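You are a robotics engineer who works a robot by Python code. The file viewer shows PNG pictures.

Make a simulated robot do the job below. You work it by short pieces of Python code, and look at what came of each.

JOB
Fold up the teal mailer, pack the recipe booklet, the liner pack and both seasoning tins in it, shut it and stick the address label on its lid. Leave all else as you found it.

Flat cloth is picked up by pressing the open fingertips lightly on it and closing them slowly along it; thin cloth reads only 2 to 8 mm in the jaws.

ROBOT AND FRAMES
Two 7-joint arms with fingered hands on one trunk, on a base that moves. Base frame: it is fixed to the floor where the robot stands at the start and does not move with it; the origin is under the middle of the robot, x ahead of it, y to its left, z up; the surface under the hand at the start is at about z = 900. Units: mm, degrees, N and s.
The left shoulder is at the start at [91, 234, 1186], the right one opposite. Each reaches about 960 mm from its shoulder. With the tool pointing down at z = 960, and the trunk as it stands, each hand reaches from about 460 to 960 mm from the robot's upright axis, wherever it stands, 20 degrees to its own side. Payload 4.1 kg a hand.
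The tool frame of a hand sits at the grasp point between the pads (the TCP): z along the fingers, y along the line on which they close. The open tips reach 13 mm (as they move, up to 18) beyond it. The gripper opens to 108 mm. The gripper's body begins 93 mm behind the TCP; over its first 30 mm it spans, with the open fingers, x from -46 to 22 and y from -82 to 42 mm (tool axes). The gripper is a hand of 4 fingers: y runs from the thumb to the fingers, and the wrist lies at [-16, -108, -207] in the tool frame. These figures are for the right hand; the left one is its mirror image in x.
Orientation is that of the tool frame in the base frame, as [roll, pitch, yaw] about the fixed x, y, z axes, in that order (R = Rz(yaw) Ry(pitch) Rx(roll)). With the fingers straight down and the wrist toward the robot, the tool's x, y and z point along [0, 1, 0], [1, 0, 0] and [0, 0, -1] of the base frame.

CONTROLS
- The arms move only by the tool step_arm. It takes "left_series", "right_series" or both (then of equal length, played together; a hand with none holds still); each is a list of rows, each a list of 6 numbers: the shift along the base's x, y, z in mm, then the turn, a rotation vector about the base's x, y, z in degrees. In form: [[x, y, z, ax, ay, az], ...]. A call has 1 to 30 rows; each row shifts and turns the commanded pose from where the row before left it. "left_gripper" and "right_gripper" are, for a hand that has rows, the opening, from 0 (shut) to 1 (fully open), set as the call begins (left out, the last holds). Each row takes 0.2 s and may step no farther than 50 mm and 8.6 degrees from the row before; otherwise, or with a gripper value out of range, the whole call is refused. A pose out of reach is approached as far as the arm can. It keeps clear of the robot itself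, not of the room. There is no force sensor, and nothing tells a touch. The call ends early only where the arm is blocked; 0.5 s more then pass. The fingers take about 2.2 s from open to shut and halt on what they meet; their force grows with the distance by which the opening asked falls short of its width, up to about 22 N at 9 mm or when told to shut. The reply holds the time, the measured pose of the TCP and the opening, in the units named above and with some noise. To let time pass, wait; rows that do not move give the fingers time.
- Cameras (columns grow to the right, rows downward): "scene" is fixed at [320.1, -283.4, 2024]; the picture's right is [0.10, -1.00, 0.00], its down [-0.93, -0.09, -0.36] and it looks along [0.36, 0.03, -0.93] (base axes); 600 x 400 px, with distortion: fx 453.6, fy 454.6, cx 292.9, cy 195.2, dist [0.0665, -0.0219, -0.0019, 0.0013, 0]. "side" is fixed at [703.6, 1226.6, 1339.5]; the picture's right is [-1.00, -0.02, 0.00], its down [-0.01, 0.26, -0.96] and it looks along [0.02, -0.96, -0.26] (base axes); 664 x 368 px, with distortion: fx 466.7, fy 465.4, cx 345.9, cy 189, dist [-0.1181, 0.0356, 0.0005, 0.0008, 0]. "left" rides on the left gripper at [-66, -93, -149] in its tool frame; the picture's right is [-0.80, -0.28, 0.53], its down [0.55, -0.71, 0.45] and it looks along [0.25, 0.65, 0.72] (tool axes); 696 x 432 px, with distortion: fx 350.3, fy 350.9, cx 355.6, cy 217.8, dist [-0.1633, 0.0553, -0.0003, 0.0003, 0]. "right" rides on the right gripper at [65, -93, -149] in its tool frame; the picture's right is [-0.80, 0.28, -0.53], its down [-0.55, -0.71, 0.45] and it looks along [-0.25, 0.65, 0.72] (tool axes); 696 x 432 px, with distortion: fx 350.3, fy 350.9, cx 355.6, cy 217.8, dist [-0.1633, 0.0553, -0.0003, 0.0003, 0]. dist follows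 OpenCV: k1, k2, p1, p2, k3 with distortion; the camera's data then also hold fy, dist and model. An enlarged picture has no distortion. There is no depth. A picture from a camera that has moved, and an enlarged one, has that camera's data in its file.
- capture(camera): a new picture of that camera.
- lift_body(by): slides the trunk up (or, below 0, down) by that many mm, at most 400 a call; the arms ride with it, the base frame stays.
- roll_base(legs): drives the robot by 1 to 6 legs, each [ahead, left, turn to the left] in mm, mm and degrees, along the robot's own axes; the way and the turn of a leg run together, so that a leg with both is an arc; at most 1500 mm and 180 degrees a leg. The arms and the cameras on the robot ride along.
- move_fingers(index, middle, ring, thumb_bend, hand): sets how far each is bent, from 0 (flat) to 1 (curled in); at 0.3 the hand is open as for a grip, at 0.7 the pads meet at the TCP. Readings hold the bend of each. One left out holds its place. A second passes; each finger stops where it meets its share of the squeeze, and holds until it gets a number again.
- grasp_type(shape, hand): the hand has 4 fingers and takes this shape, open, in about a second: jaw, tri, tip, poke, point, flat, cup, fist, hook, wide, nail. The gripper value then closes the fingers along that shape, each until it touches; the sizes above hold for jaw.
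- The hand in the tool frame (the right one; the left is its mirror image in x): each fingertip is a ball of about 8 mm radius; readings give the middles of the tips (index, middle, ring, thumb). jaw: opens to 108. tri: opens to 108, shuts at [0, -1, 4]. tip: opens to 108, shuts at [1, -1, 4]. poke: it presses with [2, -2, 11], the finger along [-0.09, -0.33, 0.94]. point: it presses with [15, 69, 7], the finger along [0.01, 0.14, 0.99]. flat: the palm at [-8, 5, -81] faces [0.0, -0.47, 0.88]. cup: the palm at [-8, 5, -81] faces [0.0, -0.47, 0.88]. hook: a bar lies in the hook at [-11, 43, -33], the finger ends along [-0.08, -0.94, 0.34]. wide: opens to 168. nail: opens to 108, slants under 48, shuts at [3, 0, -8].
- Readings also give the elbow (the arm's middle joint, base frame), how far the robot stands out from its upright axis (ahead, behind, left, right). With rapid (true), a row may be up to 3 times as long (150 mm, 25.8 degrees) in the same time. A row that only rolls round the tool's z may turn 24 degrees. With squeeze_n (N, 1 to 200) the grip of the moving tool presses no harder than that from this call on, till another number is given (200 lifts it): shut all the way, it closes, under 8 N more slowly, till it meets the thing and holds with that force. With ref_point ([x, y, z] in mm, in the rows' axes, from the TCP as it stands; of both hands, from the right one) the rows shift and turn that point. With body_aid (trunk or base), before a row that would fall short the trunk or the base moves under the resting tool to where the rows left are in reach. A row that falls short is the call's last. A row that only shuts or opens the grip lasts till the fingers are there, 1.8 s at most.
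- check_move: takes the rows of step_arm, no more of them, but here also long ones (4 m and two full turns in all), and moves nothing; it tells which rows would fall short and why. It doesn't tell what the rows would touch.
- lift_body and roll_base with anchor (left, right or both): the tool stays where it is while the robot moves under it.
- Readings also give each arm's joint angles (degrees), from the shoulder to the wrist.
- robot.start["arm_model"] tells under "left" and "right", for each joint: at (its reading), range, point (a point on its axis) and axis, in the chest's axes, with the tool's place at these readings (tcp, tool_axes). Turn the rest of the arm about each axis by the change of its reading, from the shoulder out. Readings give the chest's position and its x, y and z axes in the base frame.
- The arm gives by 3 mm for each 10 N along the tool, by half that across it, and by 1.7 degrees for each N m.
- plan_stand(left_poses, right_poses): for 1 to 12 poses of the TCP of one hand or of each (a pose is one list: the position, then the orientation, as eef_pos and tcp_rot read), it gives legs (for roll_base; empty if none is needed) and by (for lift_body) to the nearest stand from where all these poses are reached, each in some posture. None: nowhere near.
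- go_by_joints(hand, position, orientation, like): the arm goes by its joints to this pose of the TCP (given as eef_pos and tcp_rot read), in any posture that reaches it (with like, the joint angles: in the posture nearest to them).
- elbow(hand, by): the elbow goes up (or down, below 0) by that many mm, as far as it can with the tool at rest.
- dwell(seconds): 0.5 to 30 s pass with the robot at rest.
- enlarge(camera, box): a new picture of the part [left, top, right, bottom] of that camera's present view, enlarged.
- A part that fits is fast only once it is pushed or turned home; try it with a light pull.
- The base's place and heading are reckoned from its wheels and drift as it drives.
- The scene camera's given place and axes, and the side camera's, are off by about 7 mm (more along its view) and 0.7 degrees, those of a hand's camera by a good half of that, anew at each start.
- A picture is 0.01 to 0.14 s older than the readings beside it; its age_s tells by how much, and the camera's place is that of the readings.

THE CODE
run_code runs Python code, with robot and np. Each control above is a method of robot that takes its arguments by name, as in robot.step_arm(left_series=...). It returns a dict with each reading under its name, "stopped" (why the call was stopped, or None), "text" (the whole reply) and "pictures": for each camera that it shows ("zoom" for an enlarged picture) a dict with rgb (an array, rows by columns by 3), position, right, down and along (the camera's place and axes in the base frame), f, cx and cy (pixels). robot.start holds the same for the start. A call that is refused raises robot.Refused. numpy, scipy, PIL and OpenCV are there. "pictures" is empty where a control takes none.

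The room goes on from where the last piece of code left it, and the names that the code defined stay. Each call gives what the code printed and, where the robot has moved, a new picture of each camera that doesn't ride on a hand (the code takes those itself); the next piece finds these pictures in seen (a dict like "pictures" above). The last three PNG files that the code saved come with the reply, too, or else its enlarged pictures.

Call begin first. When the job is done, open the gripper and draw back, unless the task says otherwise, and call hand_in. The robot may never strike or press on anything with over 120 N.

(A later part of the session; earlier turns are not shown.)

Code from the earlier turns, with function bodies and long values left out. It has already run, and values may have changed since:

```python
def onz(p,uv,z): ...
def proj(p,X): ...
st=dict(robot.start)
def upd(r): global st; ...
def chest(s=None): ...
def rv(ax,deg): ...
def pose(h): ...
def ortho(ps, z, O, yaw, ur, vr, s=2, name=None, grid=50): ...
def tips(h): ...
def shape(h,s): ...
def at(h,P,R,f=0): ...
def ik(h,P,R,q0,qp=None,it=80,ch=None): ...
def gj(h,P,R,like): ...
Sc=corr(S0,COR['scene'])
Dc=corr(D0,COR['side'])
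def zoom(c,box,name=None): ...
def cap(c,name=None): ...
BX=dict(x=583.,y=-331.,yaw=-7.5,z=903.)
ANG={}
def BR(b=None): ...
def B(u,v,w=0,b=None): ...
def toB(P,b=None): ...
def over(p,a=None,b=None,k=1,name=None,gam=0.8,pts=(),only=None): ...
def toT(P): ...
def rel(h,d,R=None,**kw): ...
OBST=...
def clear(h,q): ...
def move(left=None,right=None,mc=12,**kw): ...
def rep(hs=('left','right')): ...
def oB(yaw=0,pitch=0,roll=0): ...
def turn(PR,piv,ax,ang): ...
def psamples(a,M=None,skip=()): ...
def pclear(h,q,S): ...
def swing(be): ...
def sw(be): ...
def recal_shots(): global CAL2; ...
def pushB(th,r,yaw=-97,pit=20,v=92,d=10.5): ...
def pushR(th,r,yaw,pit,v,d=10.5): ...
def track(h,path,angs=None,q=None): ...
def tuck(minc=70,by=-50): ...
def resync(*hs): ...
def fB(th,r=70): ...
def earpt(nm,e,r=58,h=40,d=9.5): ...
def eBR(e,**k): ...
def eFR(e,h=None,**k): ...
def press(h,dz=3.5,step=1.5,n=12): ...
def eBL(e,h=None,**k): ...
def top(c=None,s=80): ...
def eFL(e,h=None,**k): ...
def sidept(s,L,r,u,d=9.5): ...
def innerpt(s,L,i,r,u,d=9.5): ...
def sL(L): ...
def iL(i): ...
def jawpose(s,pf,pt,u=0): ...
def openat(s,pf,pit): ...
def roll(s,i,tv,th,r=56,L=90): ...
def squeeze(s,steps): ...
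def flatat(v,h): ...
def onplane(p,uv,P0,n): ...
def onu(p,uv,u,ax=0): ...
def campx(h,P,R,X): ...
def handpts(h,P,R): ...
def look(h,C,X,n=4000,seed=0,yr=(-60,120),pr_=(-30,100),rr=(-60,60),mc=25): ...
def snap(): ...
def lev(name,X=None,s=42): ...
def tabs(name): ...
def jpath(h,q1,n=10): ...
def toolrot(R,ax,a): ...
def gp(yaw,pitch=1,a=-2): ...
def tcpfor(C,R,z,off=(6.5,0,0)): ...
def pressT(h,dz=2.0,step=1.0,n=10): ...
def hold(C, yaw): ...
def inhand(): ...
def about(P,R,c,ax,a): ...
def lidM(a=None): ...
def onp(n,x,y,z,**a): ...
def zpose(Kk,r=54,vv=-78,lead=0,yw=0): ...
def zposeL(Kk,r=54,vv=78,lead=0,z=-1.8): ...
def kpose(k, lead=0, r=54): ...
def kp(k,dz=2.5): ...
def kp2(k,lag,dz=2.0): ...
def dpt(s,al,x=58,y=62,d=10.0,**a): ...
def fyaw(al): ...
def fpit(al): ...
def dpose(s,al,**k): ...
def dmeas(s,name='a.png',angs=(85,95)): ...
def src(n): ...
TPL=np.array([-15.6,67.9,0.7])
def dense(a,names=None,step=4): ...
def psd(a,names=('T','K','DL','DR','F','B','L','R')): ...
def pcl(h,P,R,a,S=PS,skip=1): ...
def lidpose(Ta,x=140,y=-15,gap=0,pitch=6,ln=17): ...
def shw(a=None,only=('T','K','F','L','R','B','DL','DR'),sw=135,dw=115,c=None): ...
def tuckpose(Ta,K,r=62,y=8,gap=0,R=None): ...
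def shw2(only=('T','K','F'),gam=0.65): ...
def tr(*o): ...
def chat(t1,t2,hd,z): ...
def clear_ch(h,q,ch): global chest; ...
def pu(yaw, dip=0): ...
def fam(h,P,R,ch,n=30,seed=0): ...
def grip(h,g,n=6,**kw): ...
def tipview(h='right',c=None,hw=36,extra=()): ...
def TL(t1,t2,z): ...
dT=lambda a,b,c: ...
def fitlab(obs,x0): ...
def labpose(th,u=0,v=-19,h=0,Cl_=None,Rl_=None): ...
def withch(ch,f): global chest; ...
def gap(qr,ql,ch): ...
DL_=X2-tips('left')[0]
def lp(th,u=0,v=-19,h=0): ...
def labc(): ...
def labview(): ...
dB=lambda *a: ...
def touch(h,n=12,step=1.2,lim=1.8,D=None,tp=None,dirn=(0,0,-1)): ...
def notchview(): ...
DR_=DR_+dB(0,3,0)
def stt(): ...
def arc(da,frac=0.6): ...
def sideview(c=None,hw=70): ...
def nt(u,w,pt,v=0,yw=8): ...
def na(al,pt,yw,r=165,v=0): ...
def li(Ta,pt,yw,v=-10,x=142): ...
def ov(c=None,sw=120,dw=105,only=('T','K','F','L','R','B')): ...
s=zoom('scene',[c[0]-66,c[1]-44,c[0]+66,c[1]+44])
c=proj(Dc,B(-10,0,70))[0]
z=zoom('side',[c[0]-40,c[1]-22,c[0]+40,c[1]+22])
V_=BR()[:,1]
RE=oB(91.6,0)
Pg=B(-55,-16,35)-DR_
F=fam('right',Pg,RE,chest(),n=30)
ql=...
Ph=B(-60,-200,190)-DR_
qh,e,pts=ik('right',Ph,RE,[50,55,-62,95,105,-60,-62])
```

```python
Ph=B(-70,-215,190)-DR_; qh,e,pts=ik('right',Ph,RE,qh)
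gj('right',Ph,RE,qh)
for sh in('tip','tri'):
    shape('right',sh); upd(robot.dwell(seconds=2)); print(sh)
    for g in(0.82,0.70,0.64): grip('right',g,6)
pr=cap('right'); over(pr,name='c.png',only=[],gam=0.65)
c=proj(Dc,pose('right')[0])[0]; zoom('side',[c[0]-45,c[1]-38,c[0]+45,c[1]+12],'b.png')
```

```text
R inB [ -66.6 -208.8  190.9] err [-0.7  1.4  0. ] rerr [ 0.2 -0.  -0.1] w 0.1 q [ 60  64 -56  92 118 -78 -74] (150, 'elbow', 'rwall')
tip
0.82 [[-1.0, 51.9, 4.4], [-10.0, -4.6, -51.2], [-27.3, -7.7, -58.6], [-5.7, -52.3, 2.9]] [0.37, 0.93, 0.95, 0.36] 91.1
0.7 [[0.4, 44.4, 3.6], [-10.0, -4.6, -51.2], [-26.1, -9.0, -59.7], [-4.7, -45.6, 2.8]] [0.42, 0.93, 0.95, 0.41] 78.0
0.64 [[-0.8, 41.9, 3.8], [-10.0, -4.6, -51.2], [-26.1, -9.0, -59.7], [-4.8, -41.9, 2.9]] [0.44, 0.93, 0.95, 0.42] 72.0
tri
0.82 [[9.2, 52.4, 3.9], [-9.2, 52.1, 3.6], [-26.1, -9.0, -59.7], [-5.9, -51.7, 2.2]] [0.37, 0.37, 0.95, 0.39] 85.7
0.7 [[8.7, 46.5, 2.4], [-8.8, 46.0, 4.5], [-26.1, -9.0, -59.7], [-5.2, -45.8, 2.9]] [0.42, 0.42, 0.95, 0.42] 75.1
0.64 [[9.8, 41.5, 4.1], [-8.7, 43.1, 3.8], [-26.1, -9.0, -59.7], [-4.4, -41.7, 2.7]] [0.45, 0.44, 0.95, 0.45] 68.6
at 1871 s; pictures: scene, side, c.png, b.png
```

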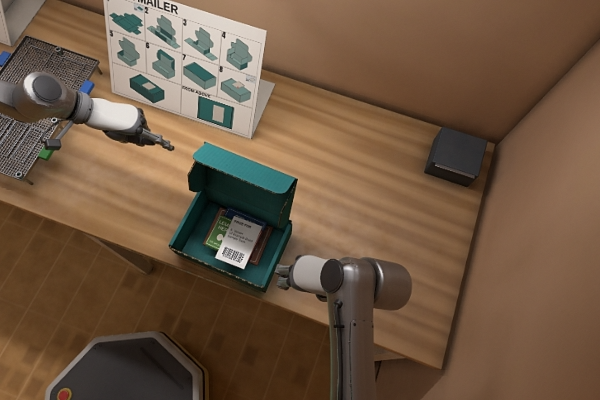

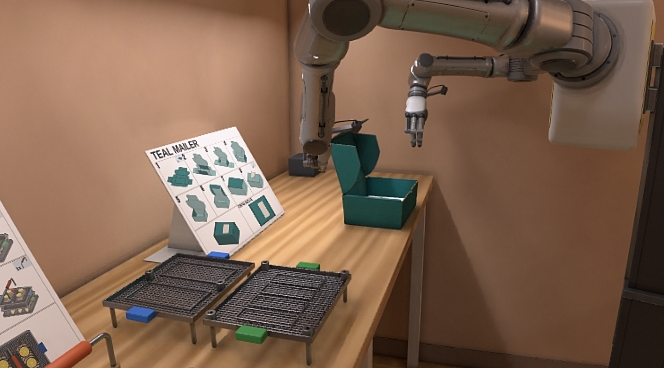

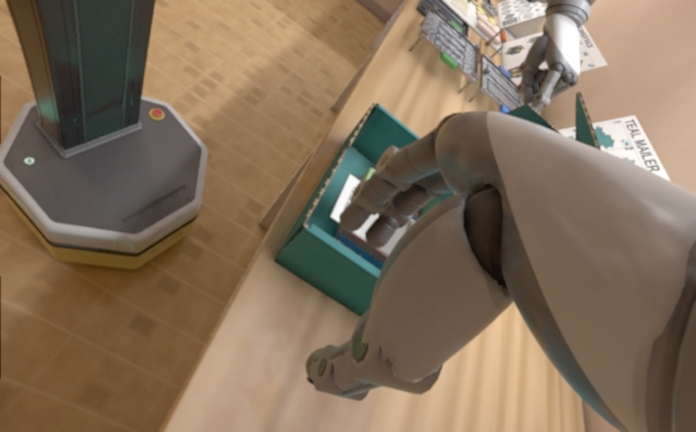

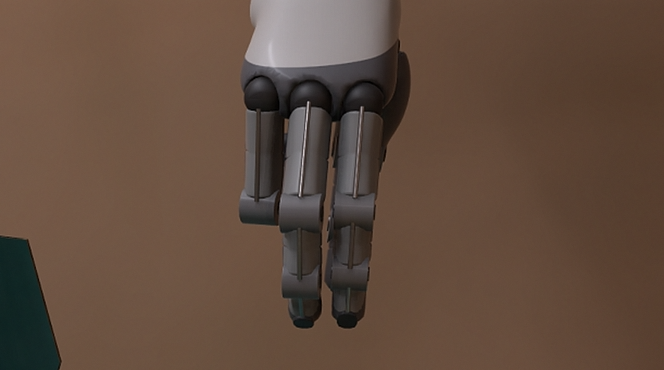

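```python
shape('right','tip'); upd(robot.dwell(seconds=1.5)); grip('right',0.84,5,squeeze_n=3)
def ep(u,v,w,yaw=91.6,R=None,tp=(-2.5,0,3.5)): return at('right',B(u,v,w)-DR_,oB(yaw,0) if R is None else R,np.array(tp))
track('right',[ep(-49,-16,170),ep(-49,-16,100),ep(-49,-16,34)])
move(right=ep(-60,-16,170),v=25,quiet=True); move(right=ep(-49,-16,100),v=15)
def pview(c=None,hw=55):
    c=pose('right')[0]+DR_ if c is None else c
    u=proj(Sc,c)[0]; w=proj(Dc,c)[0]
    s=zoom('scene',[u[0]-hw*1.2,u[1]-hw*.8,u[0]+hw*1.2,u[1]+hw*.8]); hw=hw*.8; d=zoom('side',[w[0]-hw*1.08,w[1]-hw*.6,w[0]+hw*1.08,w[1]+hw*.6])
    pts=list(tips('right')+DR_); over(s,name='a.png',only=[],pts=pts,gam=0.6); over(d,name='b.png',only=[],pts=pts,gam=0.6)
    pr=cap('right'); over(pr,name='c.png',only=[],gam=0.6,k=1.3); print(toB(tips('right')+DR_).round(1)); return s,d,pr
s,d,pr=pview()
```

```text
0.84 [[-0.3, 52.7, 3.8], [-10.2, -3.9, -51.0], [-26.1, -9.0, -59.7], [-6.4, -53.4, 3.3]] [0.36, 0.93, 0.95, 0.36] 91.7
0 [ 64  50 -63 104 106 -65 -49] 0.0 (200, 'elbow', 'rwall') (65, 'palm', 'K')
1 [ 59  46 -66 100 102 -62 -53] 0.0 (184, 'palm', 'table') (49, 'wrist7', 'DR')
2 [ 56  42 -68  94  99 -59 -59] 0.0 (118, 'palm', 'table') (29, 'wrist7', 'DR')
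R inB [-46.5  -9.2 103.8] err [ 1.   1.6 -0.6] rerr [ 0.   0.2 -0.1] w 91.7 q [ 58  46 -65 101 100 -62 -52] (187, 'palm', 'table')
[[-52.1  38.5  99.1]
 [-40.5 -17.8 153.9]
 [-24.4 -22.5 162.5]
 [-43.1 -67.4  99.6]]
at 1878 s; pictures: scene, side, a.png, b.png, c.png
```

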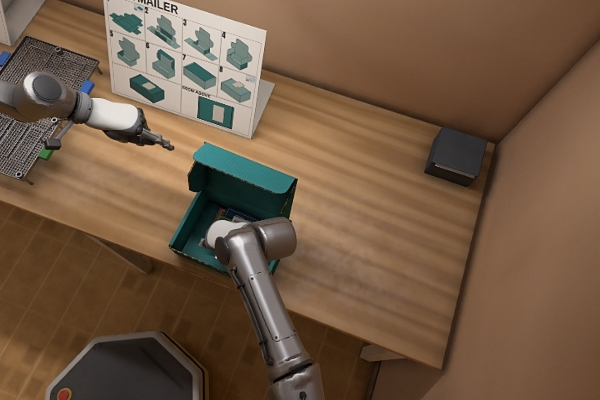

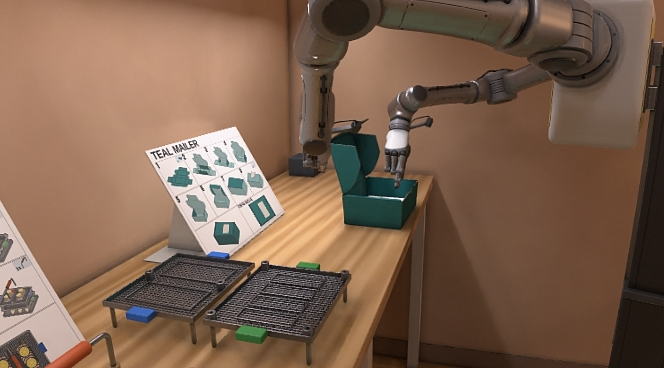

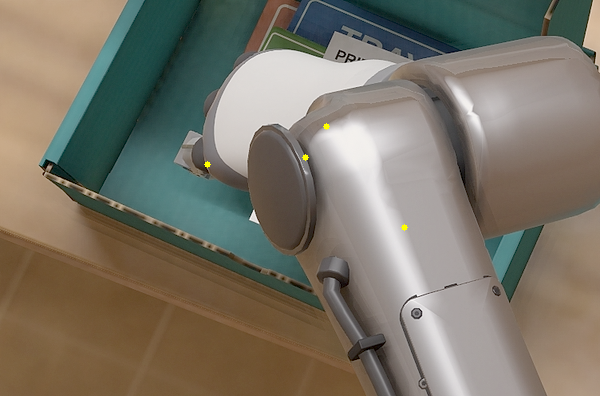

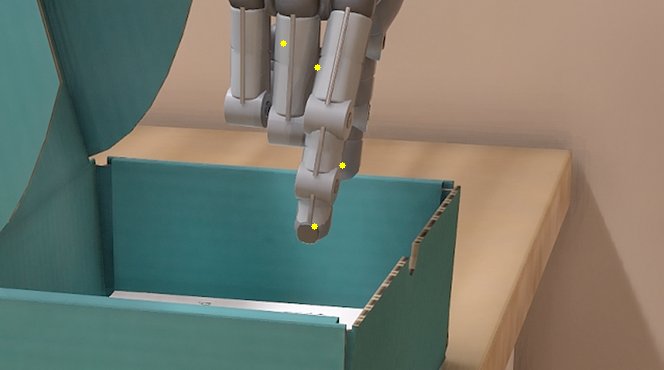

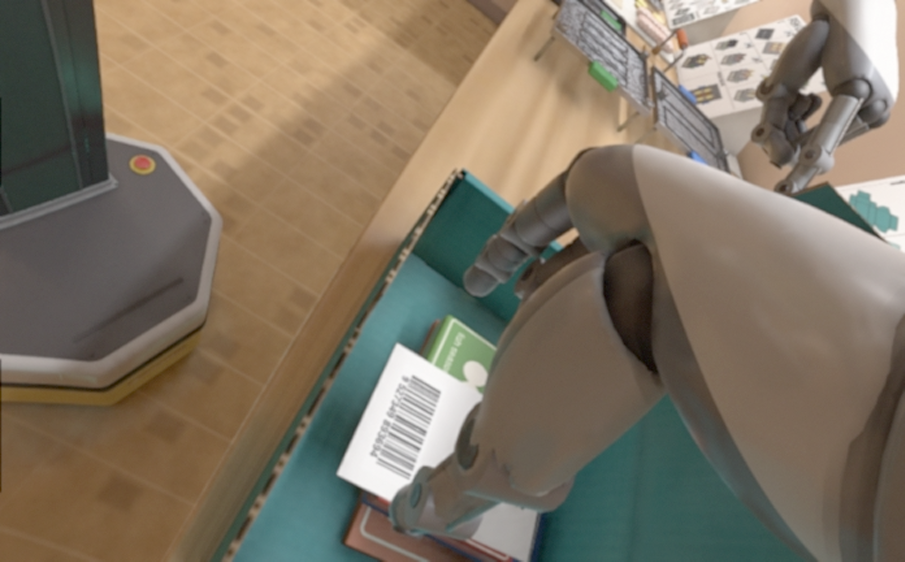

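```python
move(right=ep(-49,-17,55,88.4),v=8,quiet=True); move(right=ep(-49,-17,34.5,88.4),v=3)
s,d,pr=pview(B(-40,-16,60))
z=robot.enlarge(camera='right',box=[230,170,470,430])['pictures']['zoom']; over(z,name='b.png',only=[],gam=0.6)
```

```text
R inB [-45.  -12.1  39.5] err [ 1.9 -0.7  0.6] rerr [0.1 0.3 0.3] w 91.7 q [ 54  43 -68  96  96 -58 -54] (122, 'palm', 'table')
[[-48.1  35.6  34.8]
 [-39.1 -21.3  89.6]
 [-23.3 -26.7  98.2]
 [-44.3 -70.7  35.3]]
at 1882 s; pictures: scene, side, a.png, c.png, b.png
```

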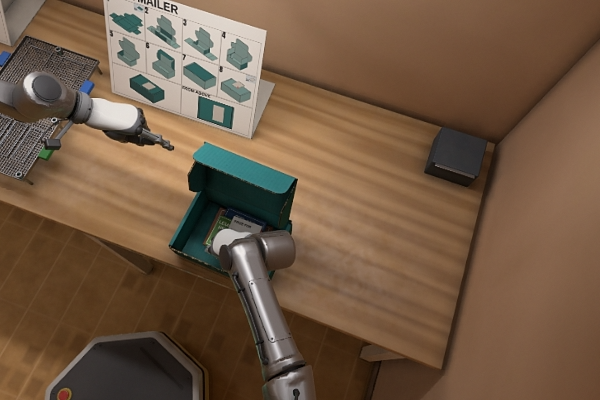

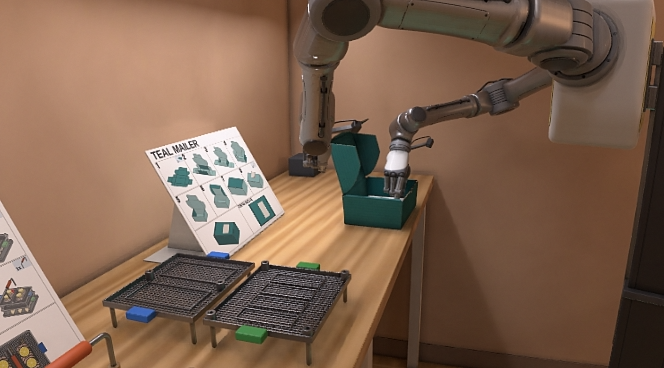

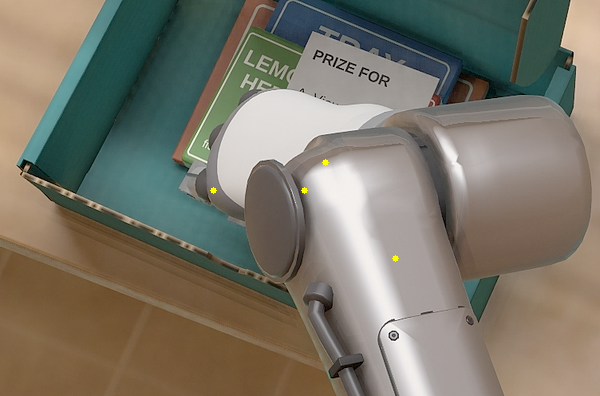

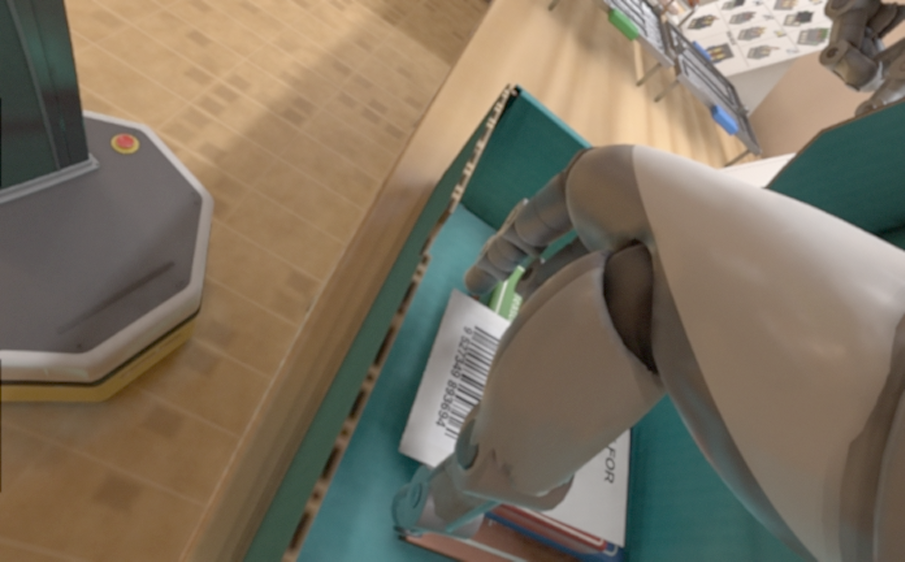

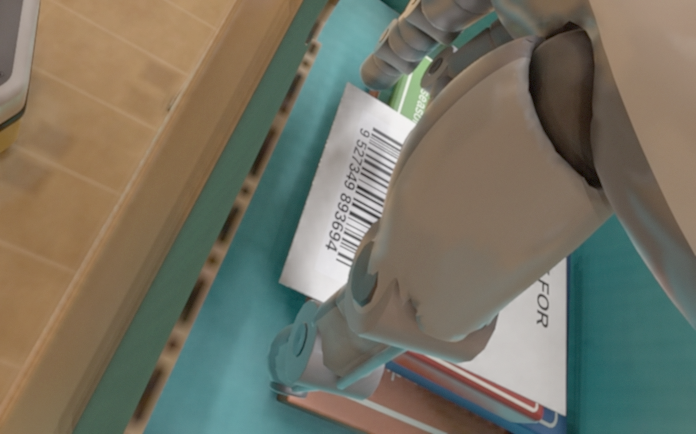

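```python
rel('right',dB(-2,0.5,-0.7),quiet=True)
grip('right',0.76,4,squeeze_n=2.5); grip('right',0.675,8,squeeze_n=2.5)
z=robot.enlarge(camera='right',box=[230,170,470,430])['pictures']['zoom']; over(z,name='d.png',only=[],gam=0.6)
rel('right',dB(0,0,6),v=1.5,quiet=True); print(st['right_fingertips'],st['right_grip_width'])
s,d,pr=pview(B(-20,-16,60))
z=robot.enlarge(camera='right',box=[230,170,470,430])['pictures']['zoom']; over(z,name='c.png',only=[],gam=0.6)
```

```text
0.76 [[0.6, 48.8, 5.0], [-9.9, -3.7, -49.6], [-27.0, -7.7, -59.0], [-5.7, -49.0, 2.8]] [0.39, 0.93, 0.95, 0.39] 82.4
0.675 [[0.1, 45.0, 4.5], [-9.6, -4.5, -51.6], [-26.7, -7.1, -59.9], [-5.3, -45.0, 2.9]] [0.42, 0.93, 0.95, 0.42] 74.1
[[0.1, 45.0, 4.5], [-9.6, -4.5, -51.6], [-26.7, -7.1, -59.9], [-5.3, -45.0, 2.9]] 74.1
[[-52.9  28.1  38.6]
 [-43.9 -21.6  94.7]
 [-26.9 -24.6 102.9]
 [-49.4 -62.   40.2]]
at 1887 s; pictures: scene, side, a.png, b.png, c.png
```

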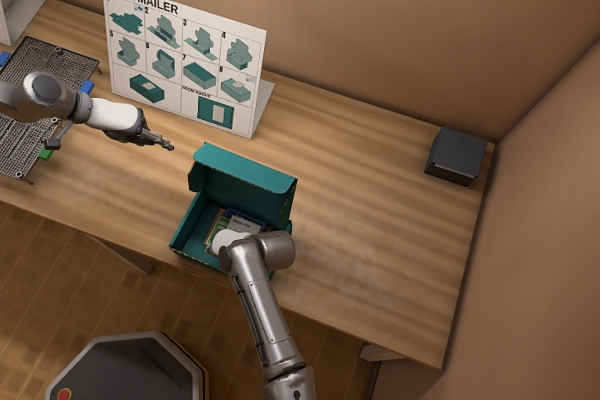

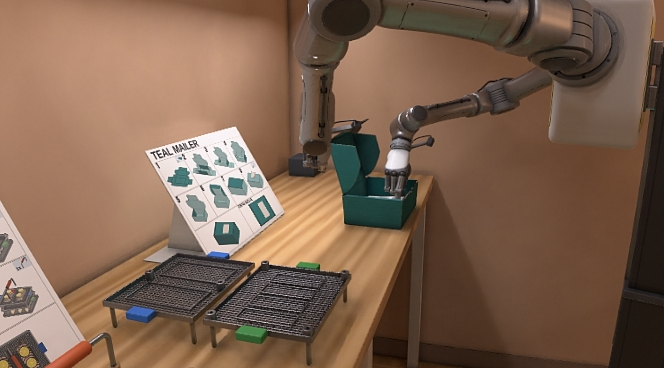

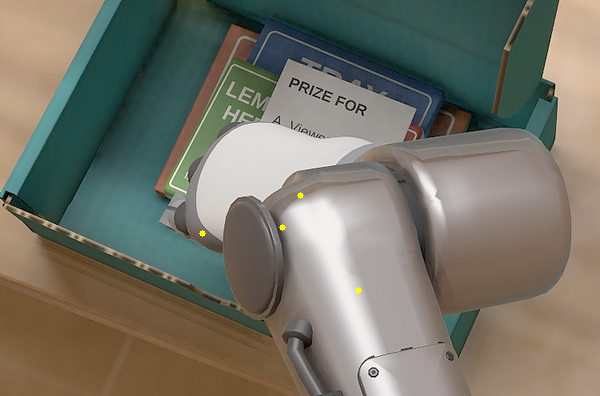

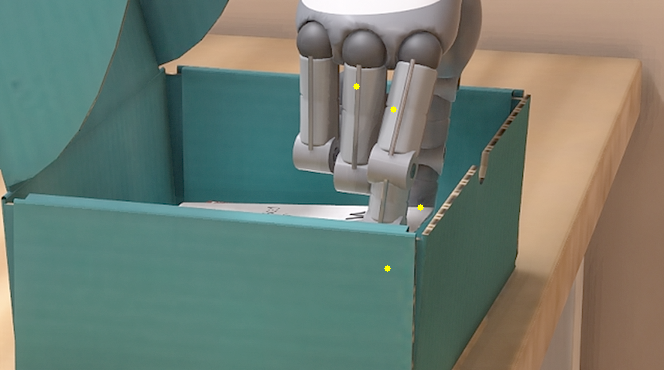

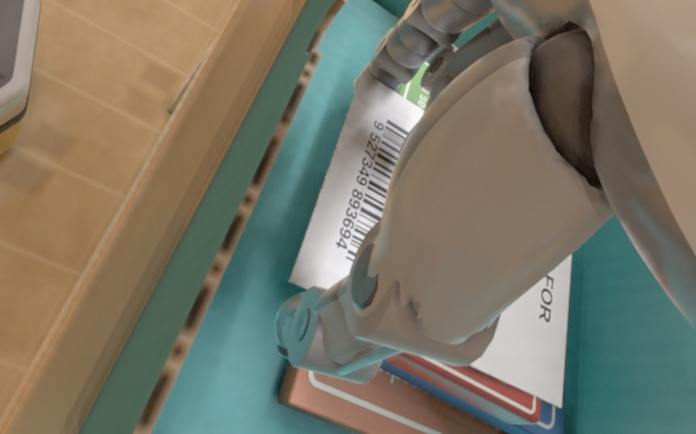

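```python
print([proj(d,B(57.3,-51.2,w_))[0].round(1) for w_ in(36,42)])
rel('right',dB(0,0,12),v=2,quiet=True); upd(robot.dwell(seconds=2))
s,d,pr=pview(B(-20,-16,60)); print([proj(d,B(57.3,-51.2,w_))[0].round(1) for w_ in(36,54)],st['right_grip_width'])
z=robot.enlarge(camera='right',box=[230,170,470,430])['pictures']['zoom']; over(z,name='c.png',only=[],gam=0.6)
```

```text
[array([182.4, 204.1]), array([182.5, 191.4])]
[[-52.1  27.4  51.1]
 [-43.2 -22.3 107.2]
 [-26.1 -25.3 115.4]
 [-48.7 -62.7  52.7]]
[array([182.4, 204.1]), array([182.8, 165.7])] 74.1
at 1890 s; pictures: scene, side, a.png, b.png, c.png
```

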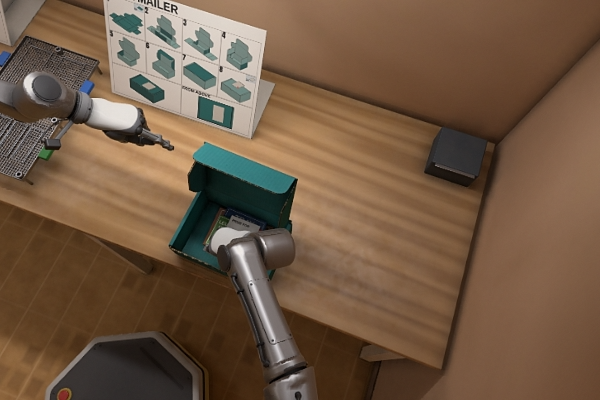

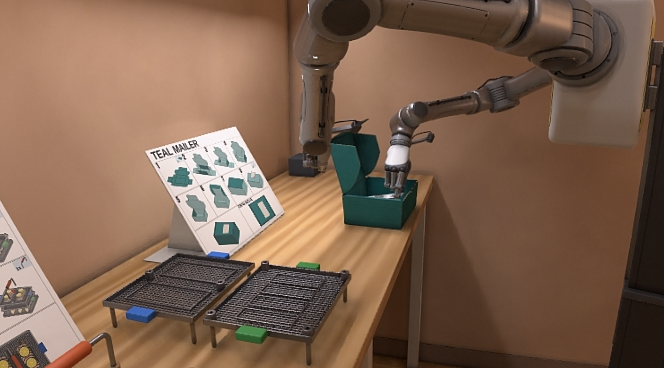

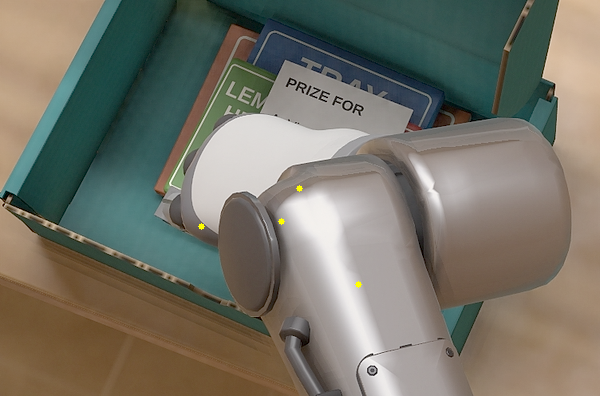

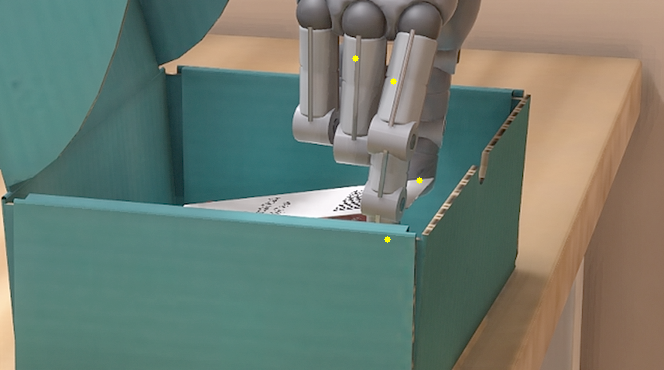

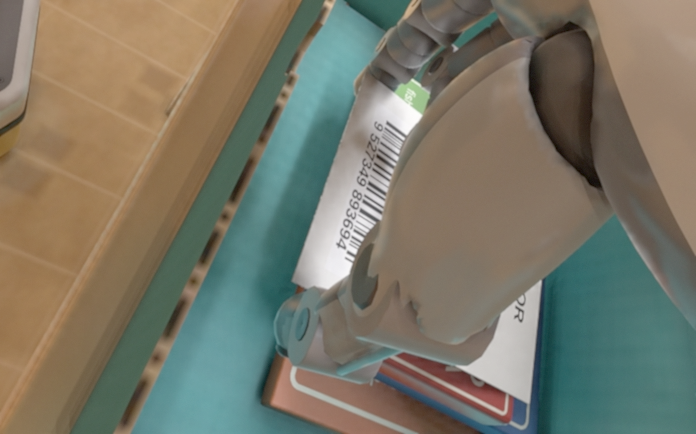

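```python
rel('right',dB(-11.5,0,0),v=2,quiet=True); rel('right',dB(0,0,-18),v=2,quiet=True); print(toB(tips('right')+DR_).round(1))
grip('right',0.84,6)
rel('right',dB(3,0,90),v=12,quiet=True)
move(right=ep(-62,-150,150,88.4),v=20,quiet=True)
shape('right','tri'); upd(robot.dwell(seconds=1.5)); grip('right',0.86,5,squeeze_n=3)
c=proj(Sc,B(0,0,40))[0]; s=zoom('scene',[c[0]-66,c[1]-44,c[0]+66,c[1]+44]); ortho([s],903+36,B(0,0),BX['yaw'],(-100,100),(-135,135),s=3,name='a.png',grid=20)
```

```text
[[-63.4  28.   33.9]
 [-54.5 -21.7  90. ]
 [-37.4 -24.7  98.2]
 [-60.  -62.1  35.5]]
0.84 [[0.7, 52.8, 3.9], [-9.6, -4.5, -51.6], [-26.7, -7.1, -59.9], [-6.2, -52.9, 3.3]] [0.36, 0.93, 0.95, 0.37] 90.4
0.86 [[8.7, 53.9, 3.5], [-10.8, 53.4, 4.0], [-26.7, -7.1, -59.9], [-5.7, -53.8, 3.0]] [0.35, 0.36, 0.95, 0.36] 93.0
at 1904 s; pictures: scene, side, a.png
```

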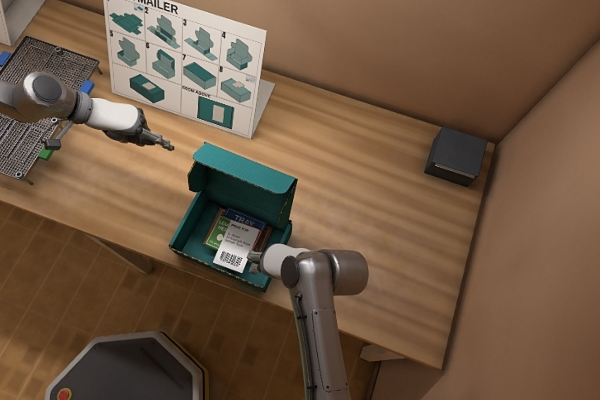

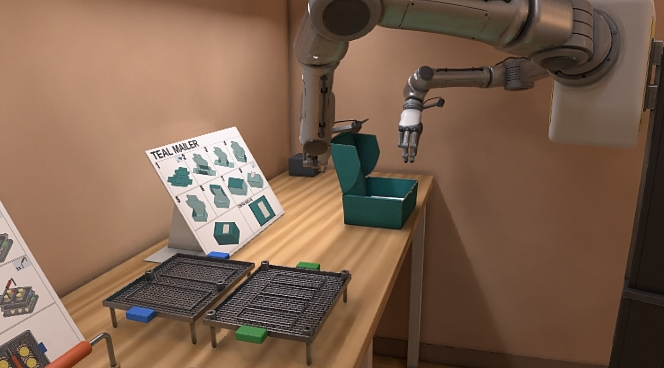

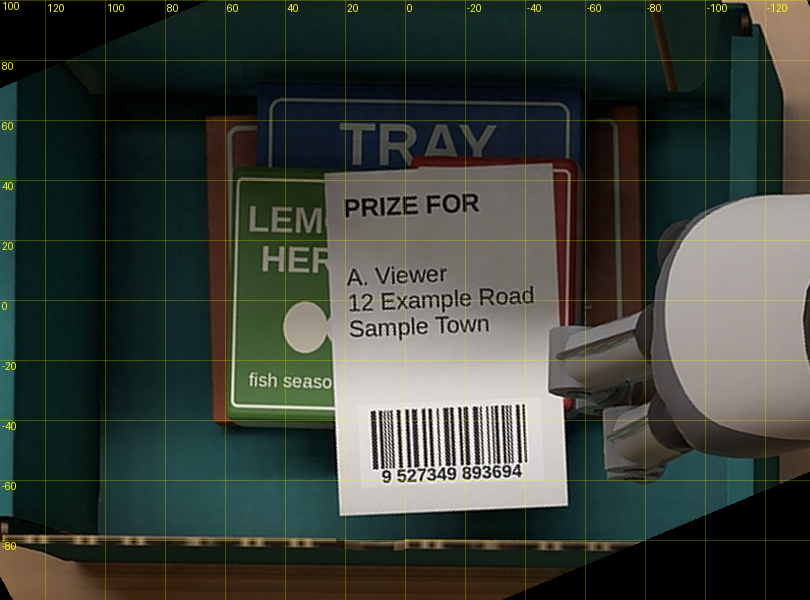

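```python
def e3(u,v,w,yaw=92.5,R=None): return at('right',B(u,v,w)-DR_,oB(yaw,0) if R is None else R,np.array([0,0,3.5]))
move(right=e3(-55,-15.5,135),v=20,quiet=True); move(right=e3(-55,-15.5,60),v=10,quiet=True); print(toB(tips('right')+DR_).round(1))
move(right=e3(-55.5,-15.5,34),v=3,quiet=True); print(toB(tips('right')+DR_).round(1))
z=robot.enlarge(camera='right',box=[230,170,470,430])['pictures']['zoom']; over(z,name='c.png',only=[],gam=0.6)
```

```text
[[-66.1  37.8  59.7]
 [-46.6  38.1  59.1]
 [-27.9 -21.8 122.8]
 [-47.3 -69.3  59.9]]
[[-67.   37.4  32.1]
 [-47.5  37.7  31.5]
 [-28.8 -22.2  95.2]
 [-48.2 -69.6  32.3]]
at 1911 s; pictures: scene, side, c.png
```

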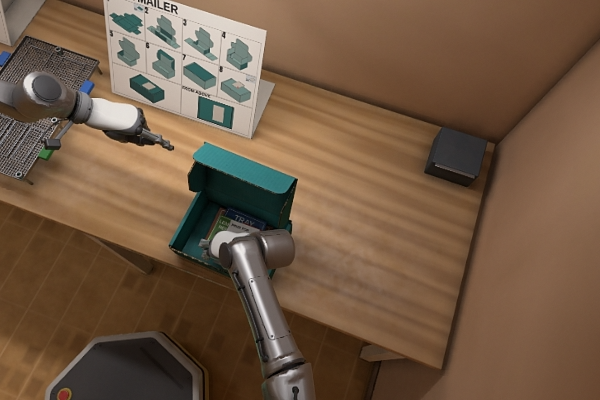

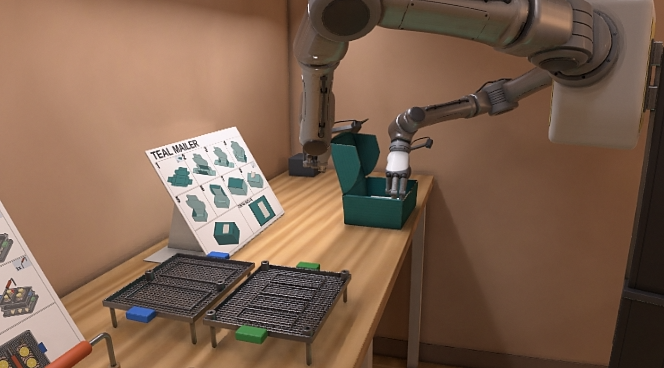

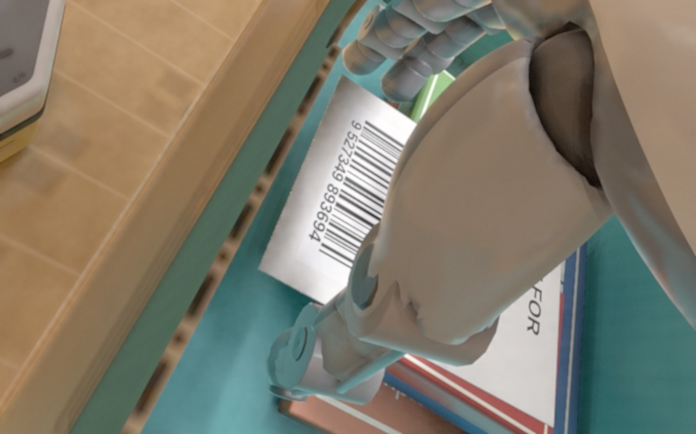

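```python
rel('right',dB(0.7,0.3,1.8),quiet=True); print(toB(tips('right')+DR_).round(1))
grip('right',0.77,4,squeeze_n=3); grip('right',0.665,9,squeeze_n=3)
rel('right',dB(1,0,8),v=1.5,quiet=True); rel('right',dB(3,0,12),v=3,quiet=True); upd(robot.dwell(seconds=2))
s,d,pr=pview(B(-20,-16,60)); print([proj(d,B(49,-49,w_))[0].round(1) for w_ in(36,56)],st['right_grip_width'],st['right_fingertips'])
z=robot.enlarge(camera='right',box=[230,170,470,430])['pictures']['zoom']; over(z,name='c.png',only=[],gam=0.6)
```

```text
[[-65.9  38.8  34.8]
 [-46.4  39.1  34.2]
 [-27.7 -20.6  98. ]
 [-47.1 -68.2  35.2]]
0.77 [[8.9, 50.7, 3.7], [-10.3, 48.7, 4.1], [-26.3, -8.4, -58.6], [-5.0, -48.8, 3.3]] [0.39, 0.39, 0.95, 0.39] 83.2
0.665 [[8.8, 42.5, 4.6], [-10.3, 40.7, 4.4], [-27.7, -7.3, -61.4], [-3.6, -41.7, 3.2]] [0.44, 0.46, 0.96, 0.46] 66.8
[[-60.1  25.1  52.8]
 [-41.2  22.7  53.5]
 [-21.2 -23.2 118.6]
 [-44.2 -58.5  54.1]]
[array([198.9, 206.9]), array([199.4, 164.1])] 66.8 [[8.8, 42.5, 4.6], [-10.0, 39.4, 3.8], [-27.7, -7.3, -61.4], [-3.6, -41.7, 3.2]]
at 1920 s; pictures: scene, side, a.png, b.png, c.png
```

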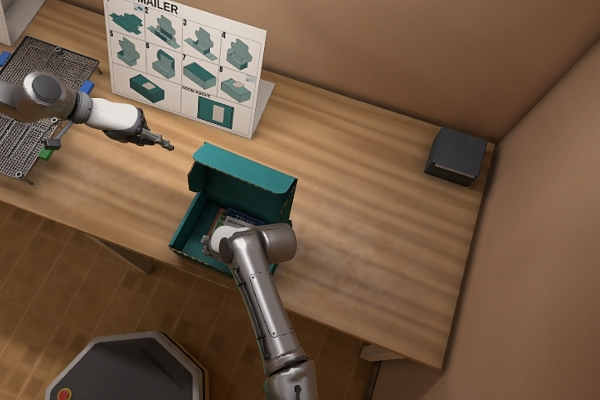

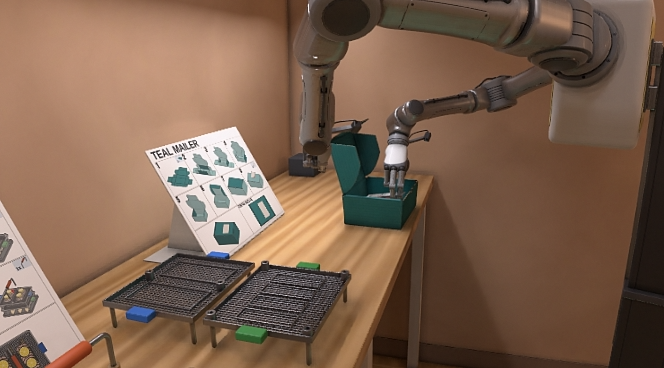

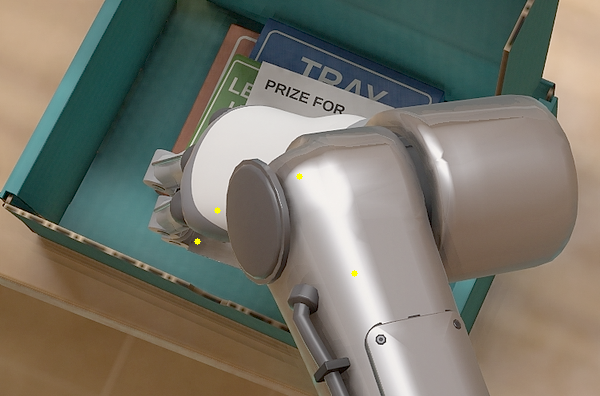

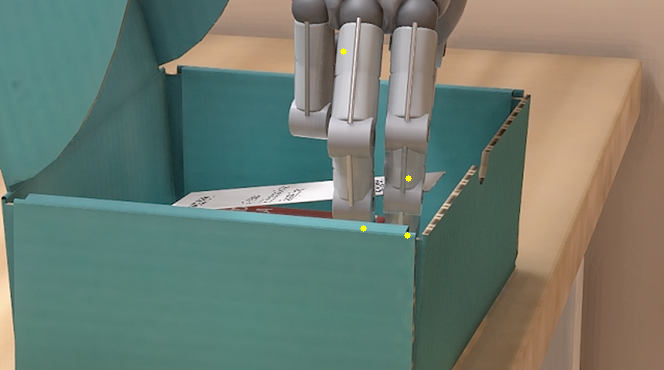

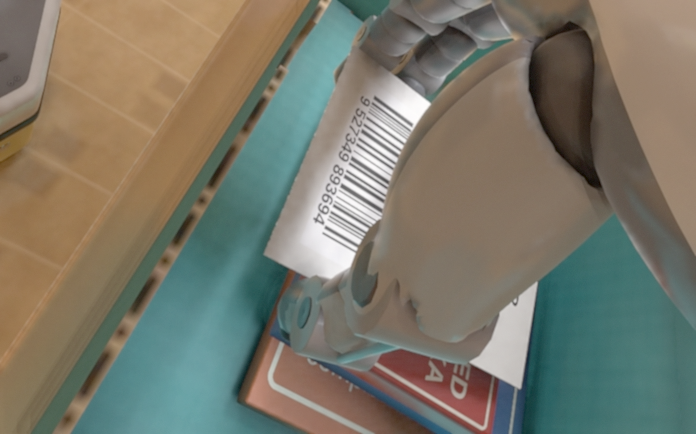

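```python
rel('right',dB(3,0,20),v=3,quiet=True)
w=proj(Dc,B(-10,-16,75))[0]; hw=40
def sv_(n): 
    d=zoom('side',[w[0]-hw*1.08,w[1]-hw*.6,w[0]+hw*1.08,w[1]+hw*.6]); over(d,name=n,only=[],gam=0.6); return d
d1=sv_('a.png'); upd(robot.dwell(seconds=6)); d2=sv_('b.png'); print(st['right_grip_width'],st['right_fingertips'])
z=robot.enlarge(camera='right',box=[230,170,470,430])['pictures']['zoom']; over(z,name='c.png',only=[],gam=0.6)
```

```text
66.8 [[8.8, 42.5, 4.6], [-10.0, 39.4, 3.8], [-27.7, -7.3, -61.4], [-3.6, -41.7, 3.2]]
at 1927 s; pictures: scene, side, a.png, b.png, c.png
```

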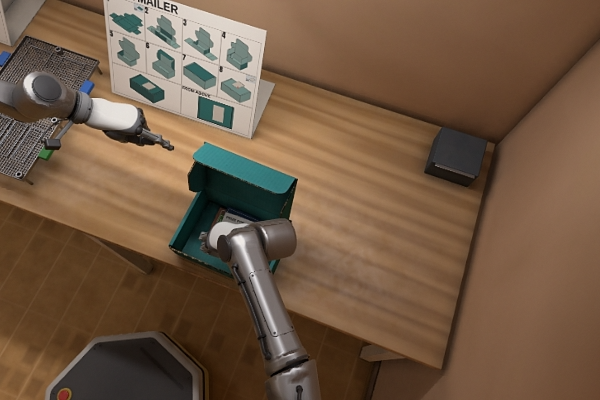

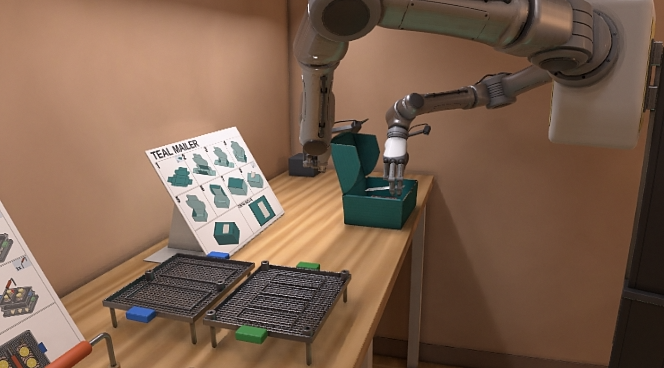

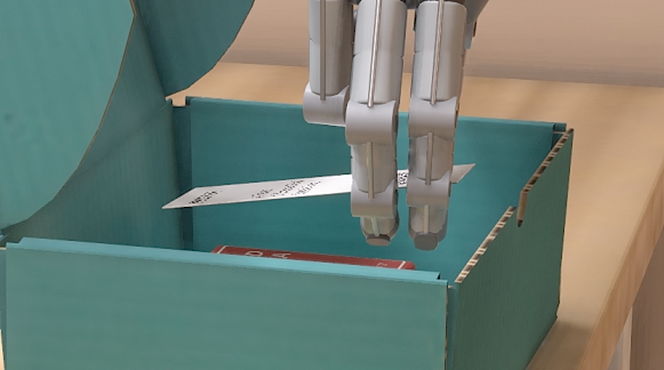

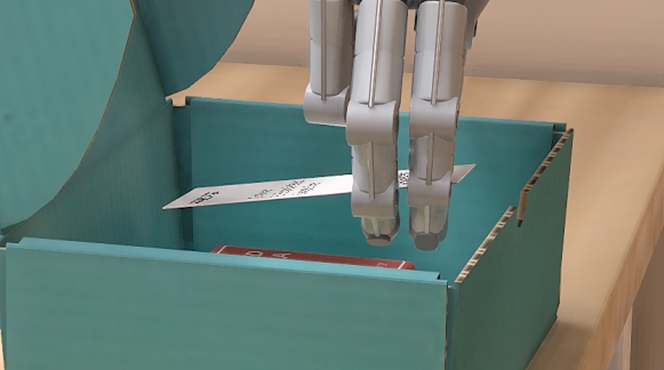

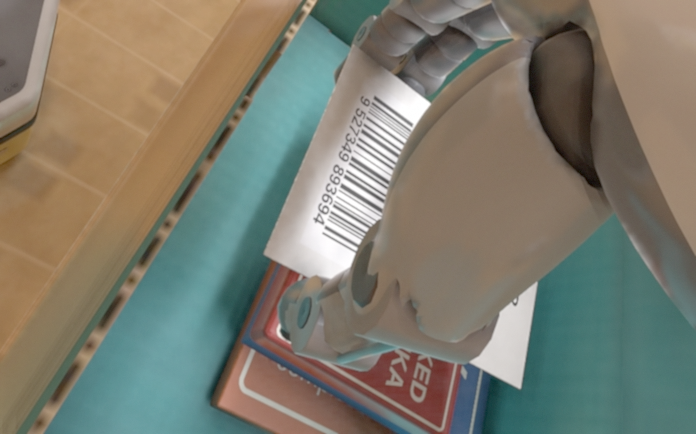

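```python
path=[e3(-50,-15.5,125),e3(-85,-15.5,135),e3(-85,-200,135),e3(-45,-250,120),e3(-40,-250,30)]
track('right',path)
for p in path[:4]: move(right=p,v=12,quiet=True)
move(right=path[4],v=8)
s,d,pr=pview(B(0,-250,40))
```

```text
0 [ 60  47 -64 101 103 -64 -53] 0.0 (209, 'elbow', 'rwall') (49, 'wrist7', 'K')
1 [ 59  51 -64 110 101 -63 -49] 0.0 (191, 'elbow', 'rwall') (86, 'wrist7', 'K')
2 [ 55  61 -57  92 115 -74 -75] 0.0 (155, 'elbow', 'rwall') (107, 'palm', 'DR')
3 [ 58  55 -57  74 115 -81 -86] 0.0 (159, 'wrist', 'rwall') (118, 'palm', 'DR')
4 [ 55  47 -59  62 112 -79 -95] 0.0 (114, 'palm', 'table') (97, 'palm', 'R')
R inB [ -34.4 -243.9   32.6] err [ 1.4  0.7 -1.8] rerr [ 0.   0.2 -0.1] w 66.8 q [ 54  48 -58  64 111 -78 -93] (115, 'palm', 'table')
[[ -49.5 -206.8   27.2]
 [ -30.6 -209.1   27.9]
 [ -10.7 -255.    93. ]
 [ -33.5 -290.4   28.5]]
at 1939 s; pictures: scene, side, a.png, b.png, c.png
```

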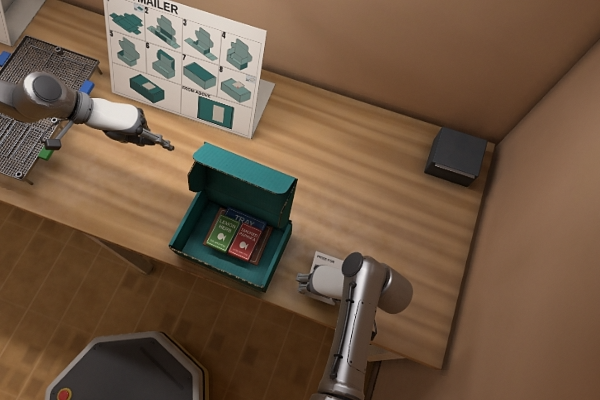

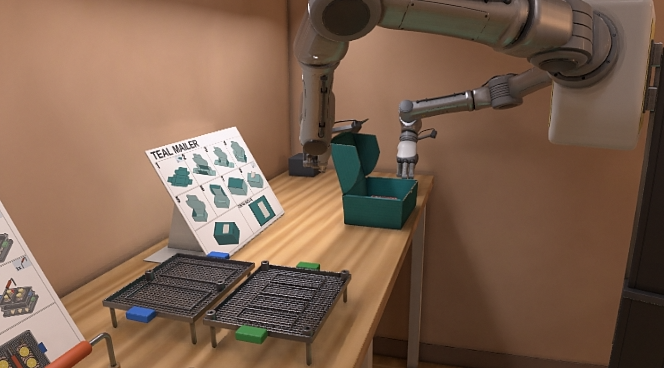

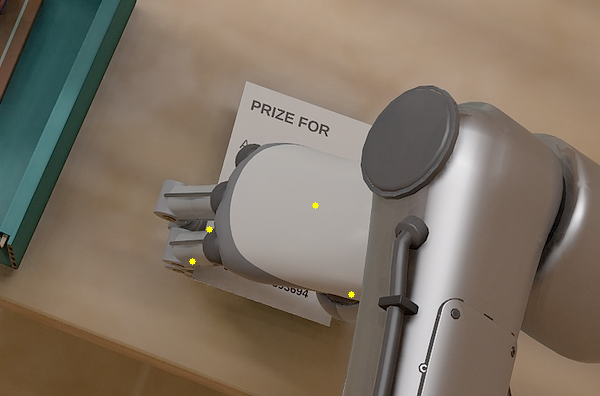

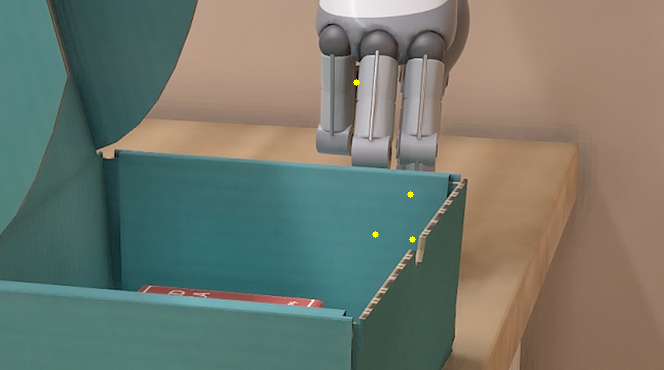

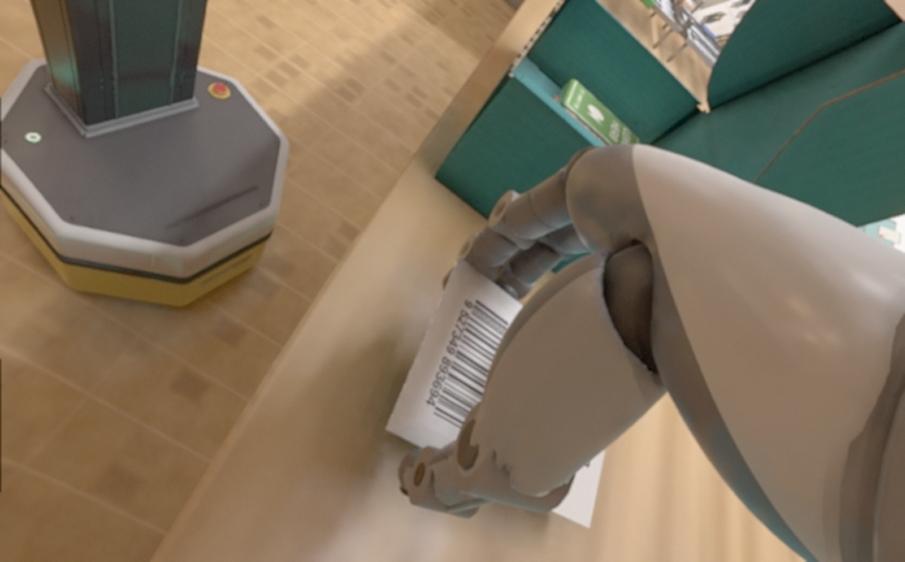

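```python
rel('right',dB(0,0,-10),v=3,quiet=True)
V_=BR()[:,1]
def lidL(Ta,Bw=91,x=138,y=5,gap=0):
    p,_=onp('T',x,y,-10.5-gap,T=Ta,B=Bw); ph=Ta+Bw-91
    R=rv(V_,np.interp(ph,[-17,0,40,75],[34,24,10,0]))@oB(np.interp(ph,[-17,40,75],[-78,-65,-60]),6)
    return at('left',p-DL_,R,TPL)
for Ta,Bw in((-11,85),(0,91),(20,91),(40,91),(72,91)):
    P,R=lidL(Ta,Bw); print(Ta,pcl('left',P+DL_,R,dict(ANG,T=Ta,B=Bw)))
R0=lidL(-11,85)[1]
path=[at('left',B(165,180,200)-DL_,rv(V_,15)@oB(-70,6),TPL),at('left',B(160,20,215)-DL_,R0,TPL),lidL(-11,85,gap=6)]
track('left',path+[lidL(0),lidL(20),lidL(40),lidL(56),lidL(72)],angs=[{},{},{}]+[dict(T=t,B=91) for t in(0,20,40,56,72)])
```

```text
-11 (9, 1, 'K')
0 (10, 4, 'K')
20 (13, 4, 'K')
40 (16, 4, 'K')
72 (24, 4, 'K')
0 [  94   58 -131   78    5   35  102] 0.0 (92, 'palm', 'card2') (141, 'palm', 'T')
1 [  87   27 -136   31   20   72  117] 0.0 (54, 'housing', 'card2') (81, 'palm', 'K')
2 [  89   28 -134   40   18   66  116] 0.0 (63, 'housing', 'card2') (65, 'palm', 'K')
3 [  99   41 -130   77   10   35  115] 0.0 (157, 'housing', 'card2') (62, 'palm', 'K')
4 [ 103   46 -129   96    5   13  118] 0.0 (220, 'palm', 'card2') (65, 'palm', 'K')
5 [ 104   45 -130  110    2   -9  121] 0.0 (265, 'palm', 'table') (69, 'palm', 'K')
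6 [ 101   43 -131  116   -1  -24  122] 0.0 (240, 'palm', 'table') (73, 'palm', 'K')
7 [  97   39 -131  119   -4  -37  123] 0.0 (207, 'palm', 'table') (76, 'palm', 'T')
at 1940 s; pictures: scene, side
```

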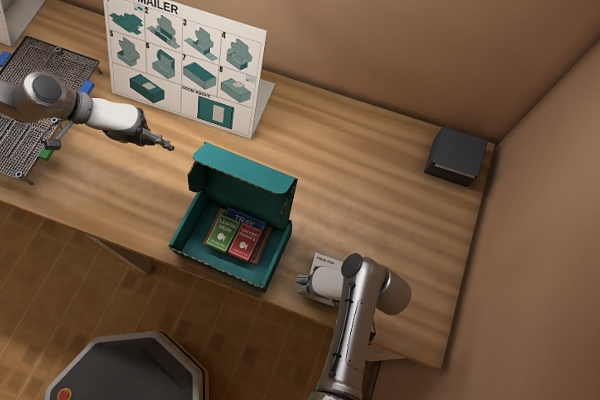

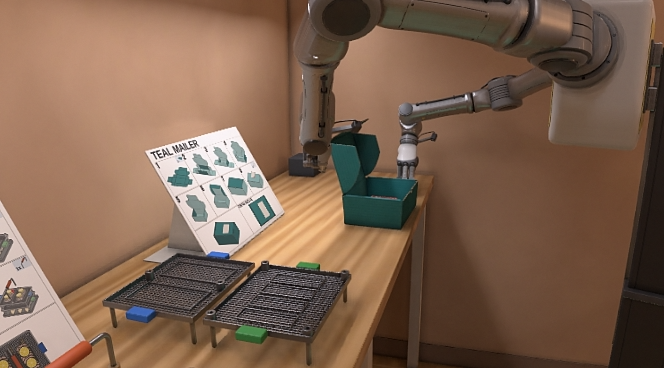

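```python
def lidL(Ta,Bw=91,x=138,y=8,gap=0):
    p,_=onp('T',x,y,-10.5-gap,T=Ta,B=Bw); ph=Ta+Bw-91
    R=rv(V_,np.interp(ph,[-17,0,40,75],[30,23,10,0]))@oB(np.interp(ph,[-17,40,75],[-77,-65,-60]),6)
    return at('left',p-DL_,R,TPL)
R0=lidL(-11,85)[1]
path=[at('left',B(155,190,205)-DL_,rv(V_,18)@oB(-72,6),TPL),at('left',B(150,140,212)-DL_,R0,TPL),at('left',B(148,20,212)-DL_,R0,TPL),lidL(-11,85,gap=4)]
print([pcl('left',p[0]+DL_,p[1],ANG,skip=0) for p in path]); track('left',path)
for p in path: move(left=p,v=20,w=4,quiet=True,rtol=5)
for Ta,Bw in((-11,85),(-8,88),(-3,90),(5,91),(13,91),(22,91)): move(left=lidL(Ta,Bw),v=6,w=3,quiet=True,rtol=5)
rep(['left']); ANG.update(T=21,B=91); v=ov(only=('T','K','F','L','R','B','DL','DR'))
pr=cap('right'); over(pr,name='c.png',only=[],gam=0.6,k=1.3)
```

```text
[(78, 0, 'T'), (31, 0, 'T'), (15, 0, 'T'), (9, 0, 'T')]
0 [  94   58 -132   76    5   41  102] 0.0 (96, 'palm', 'card2') (150, 'palm', 'T')
1 [  91   46 -133   59   11   60  107] 0.0 (79, 'palm', 'card2') (115, 'palm', 'T')
2 [  91   33 -133   48   15   59  114] 0.0 (77, 'housing', 'card2') (67, 'palm', 'K')
3 [  92   32 -132   50   15   57  114] 0.0 (81, 'housing', 'card2') (61, 'palm', 'K')
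L inB [ 28.   85.2 209.8] err [-0.4 -0.3 -0.4] rerr [-0.2  0.   0.1] w 0.0 q [ 102   47 -127   98   -6   10  127] (231, 'palm', 'card2')
at 1953 s; pictures: scene, side, a.png, b.png, c.png
```

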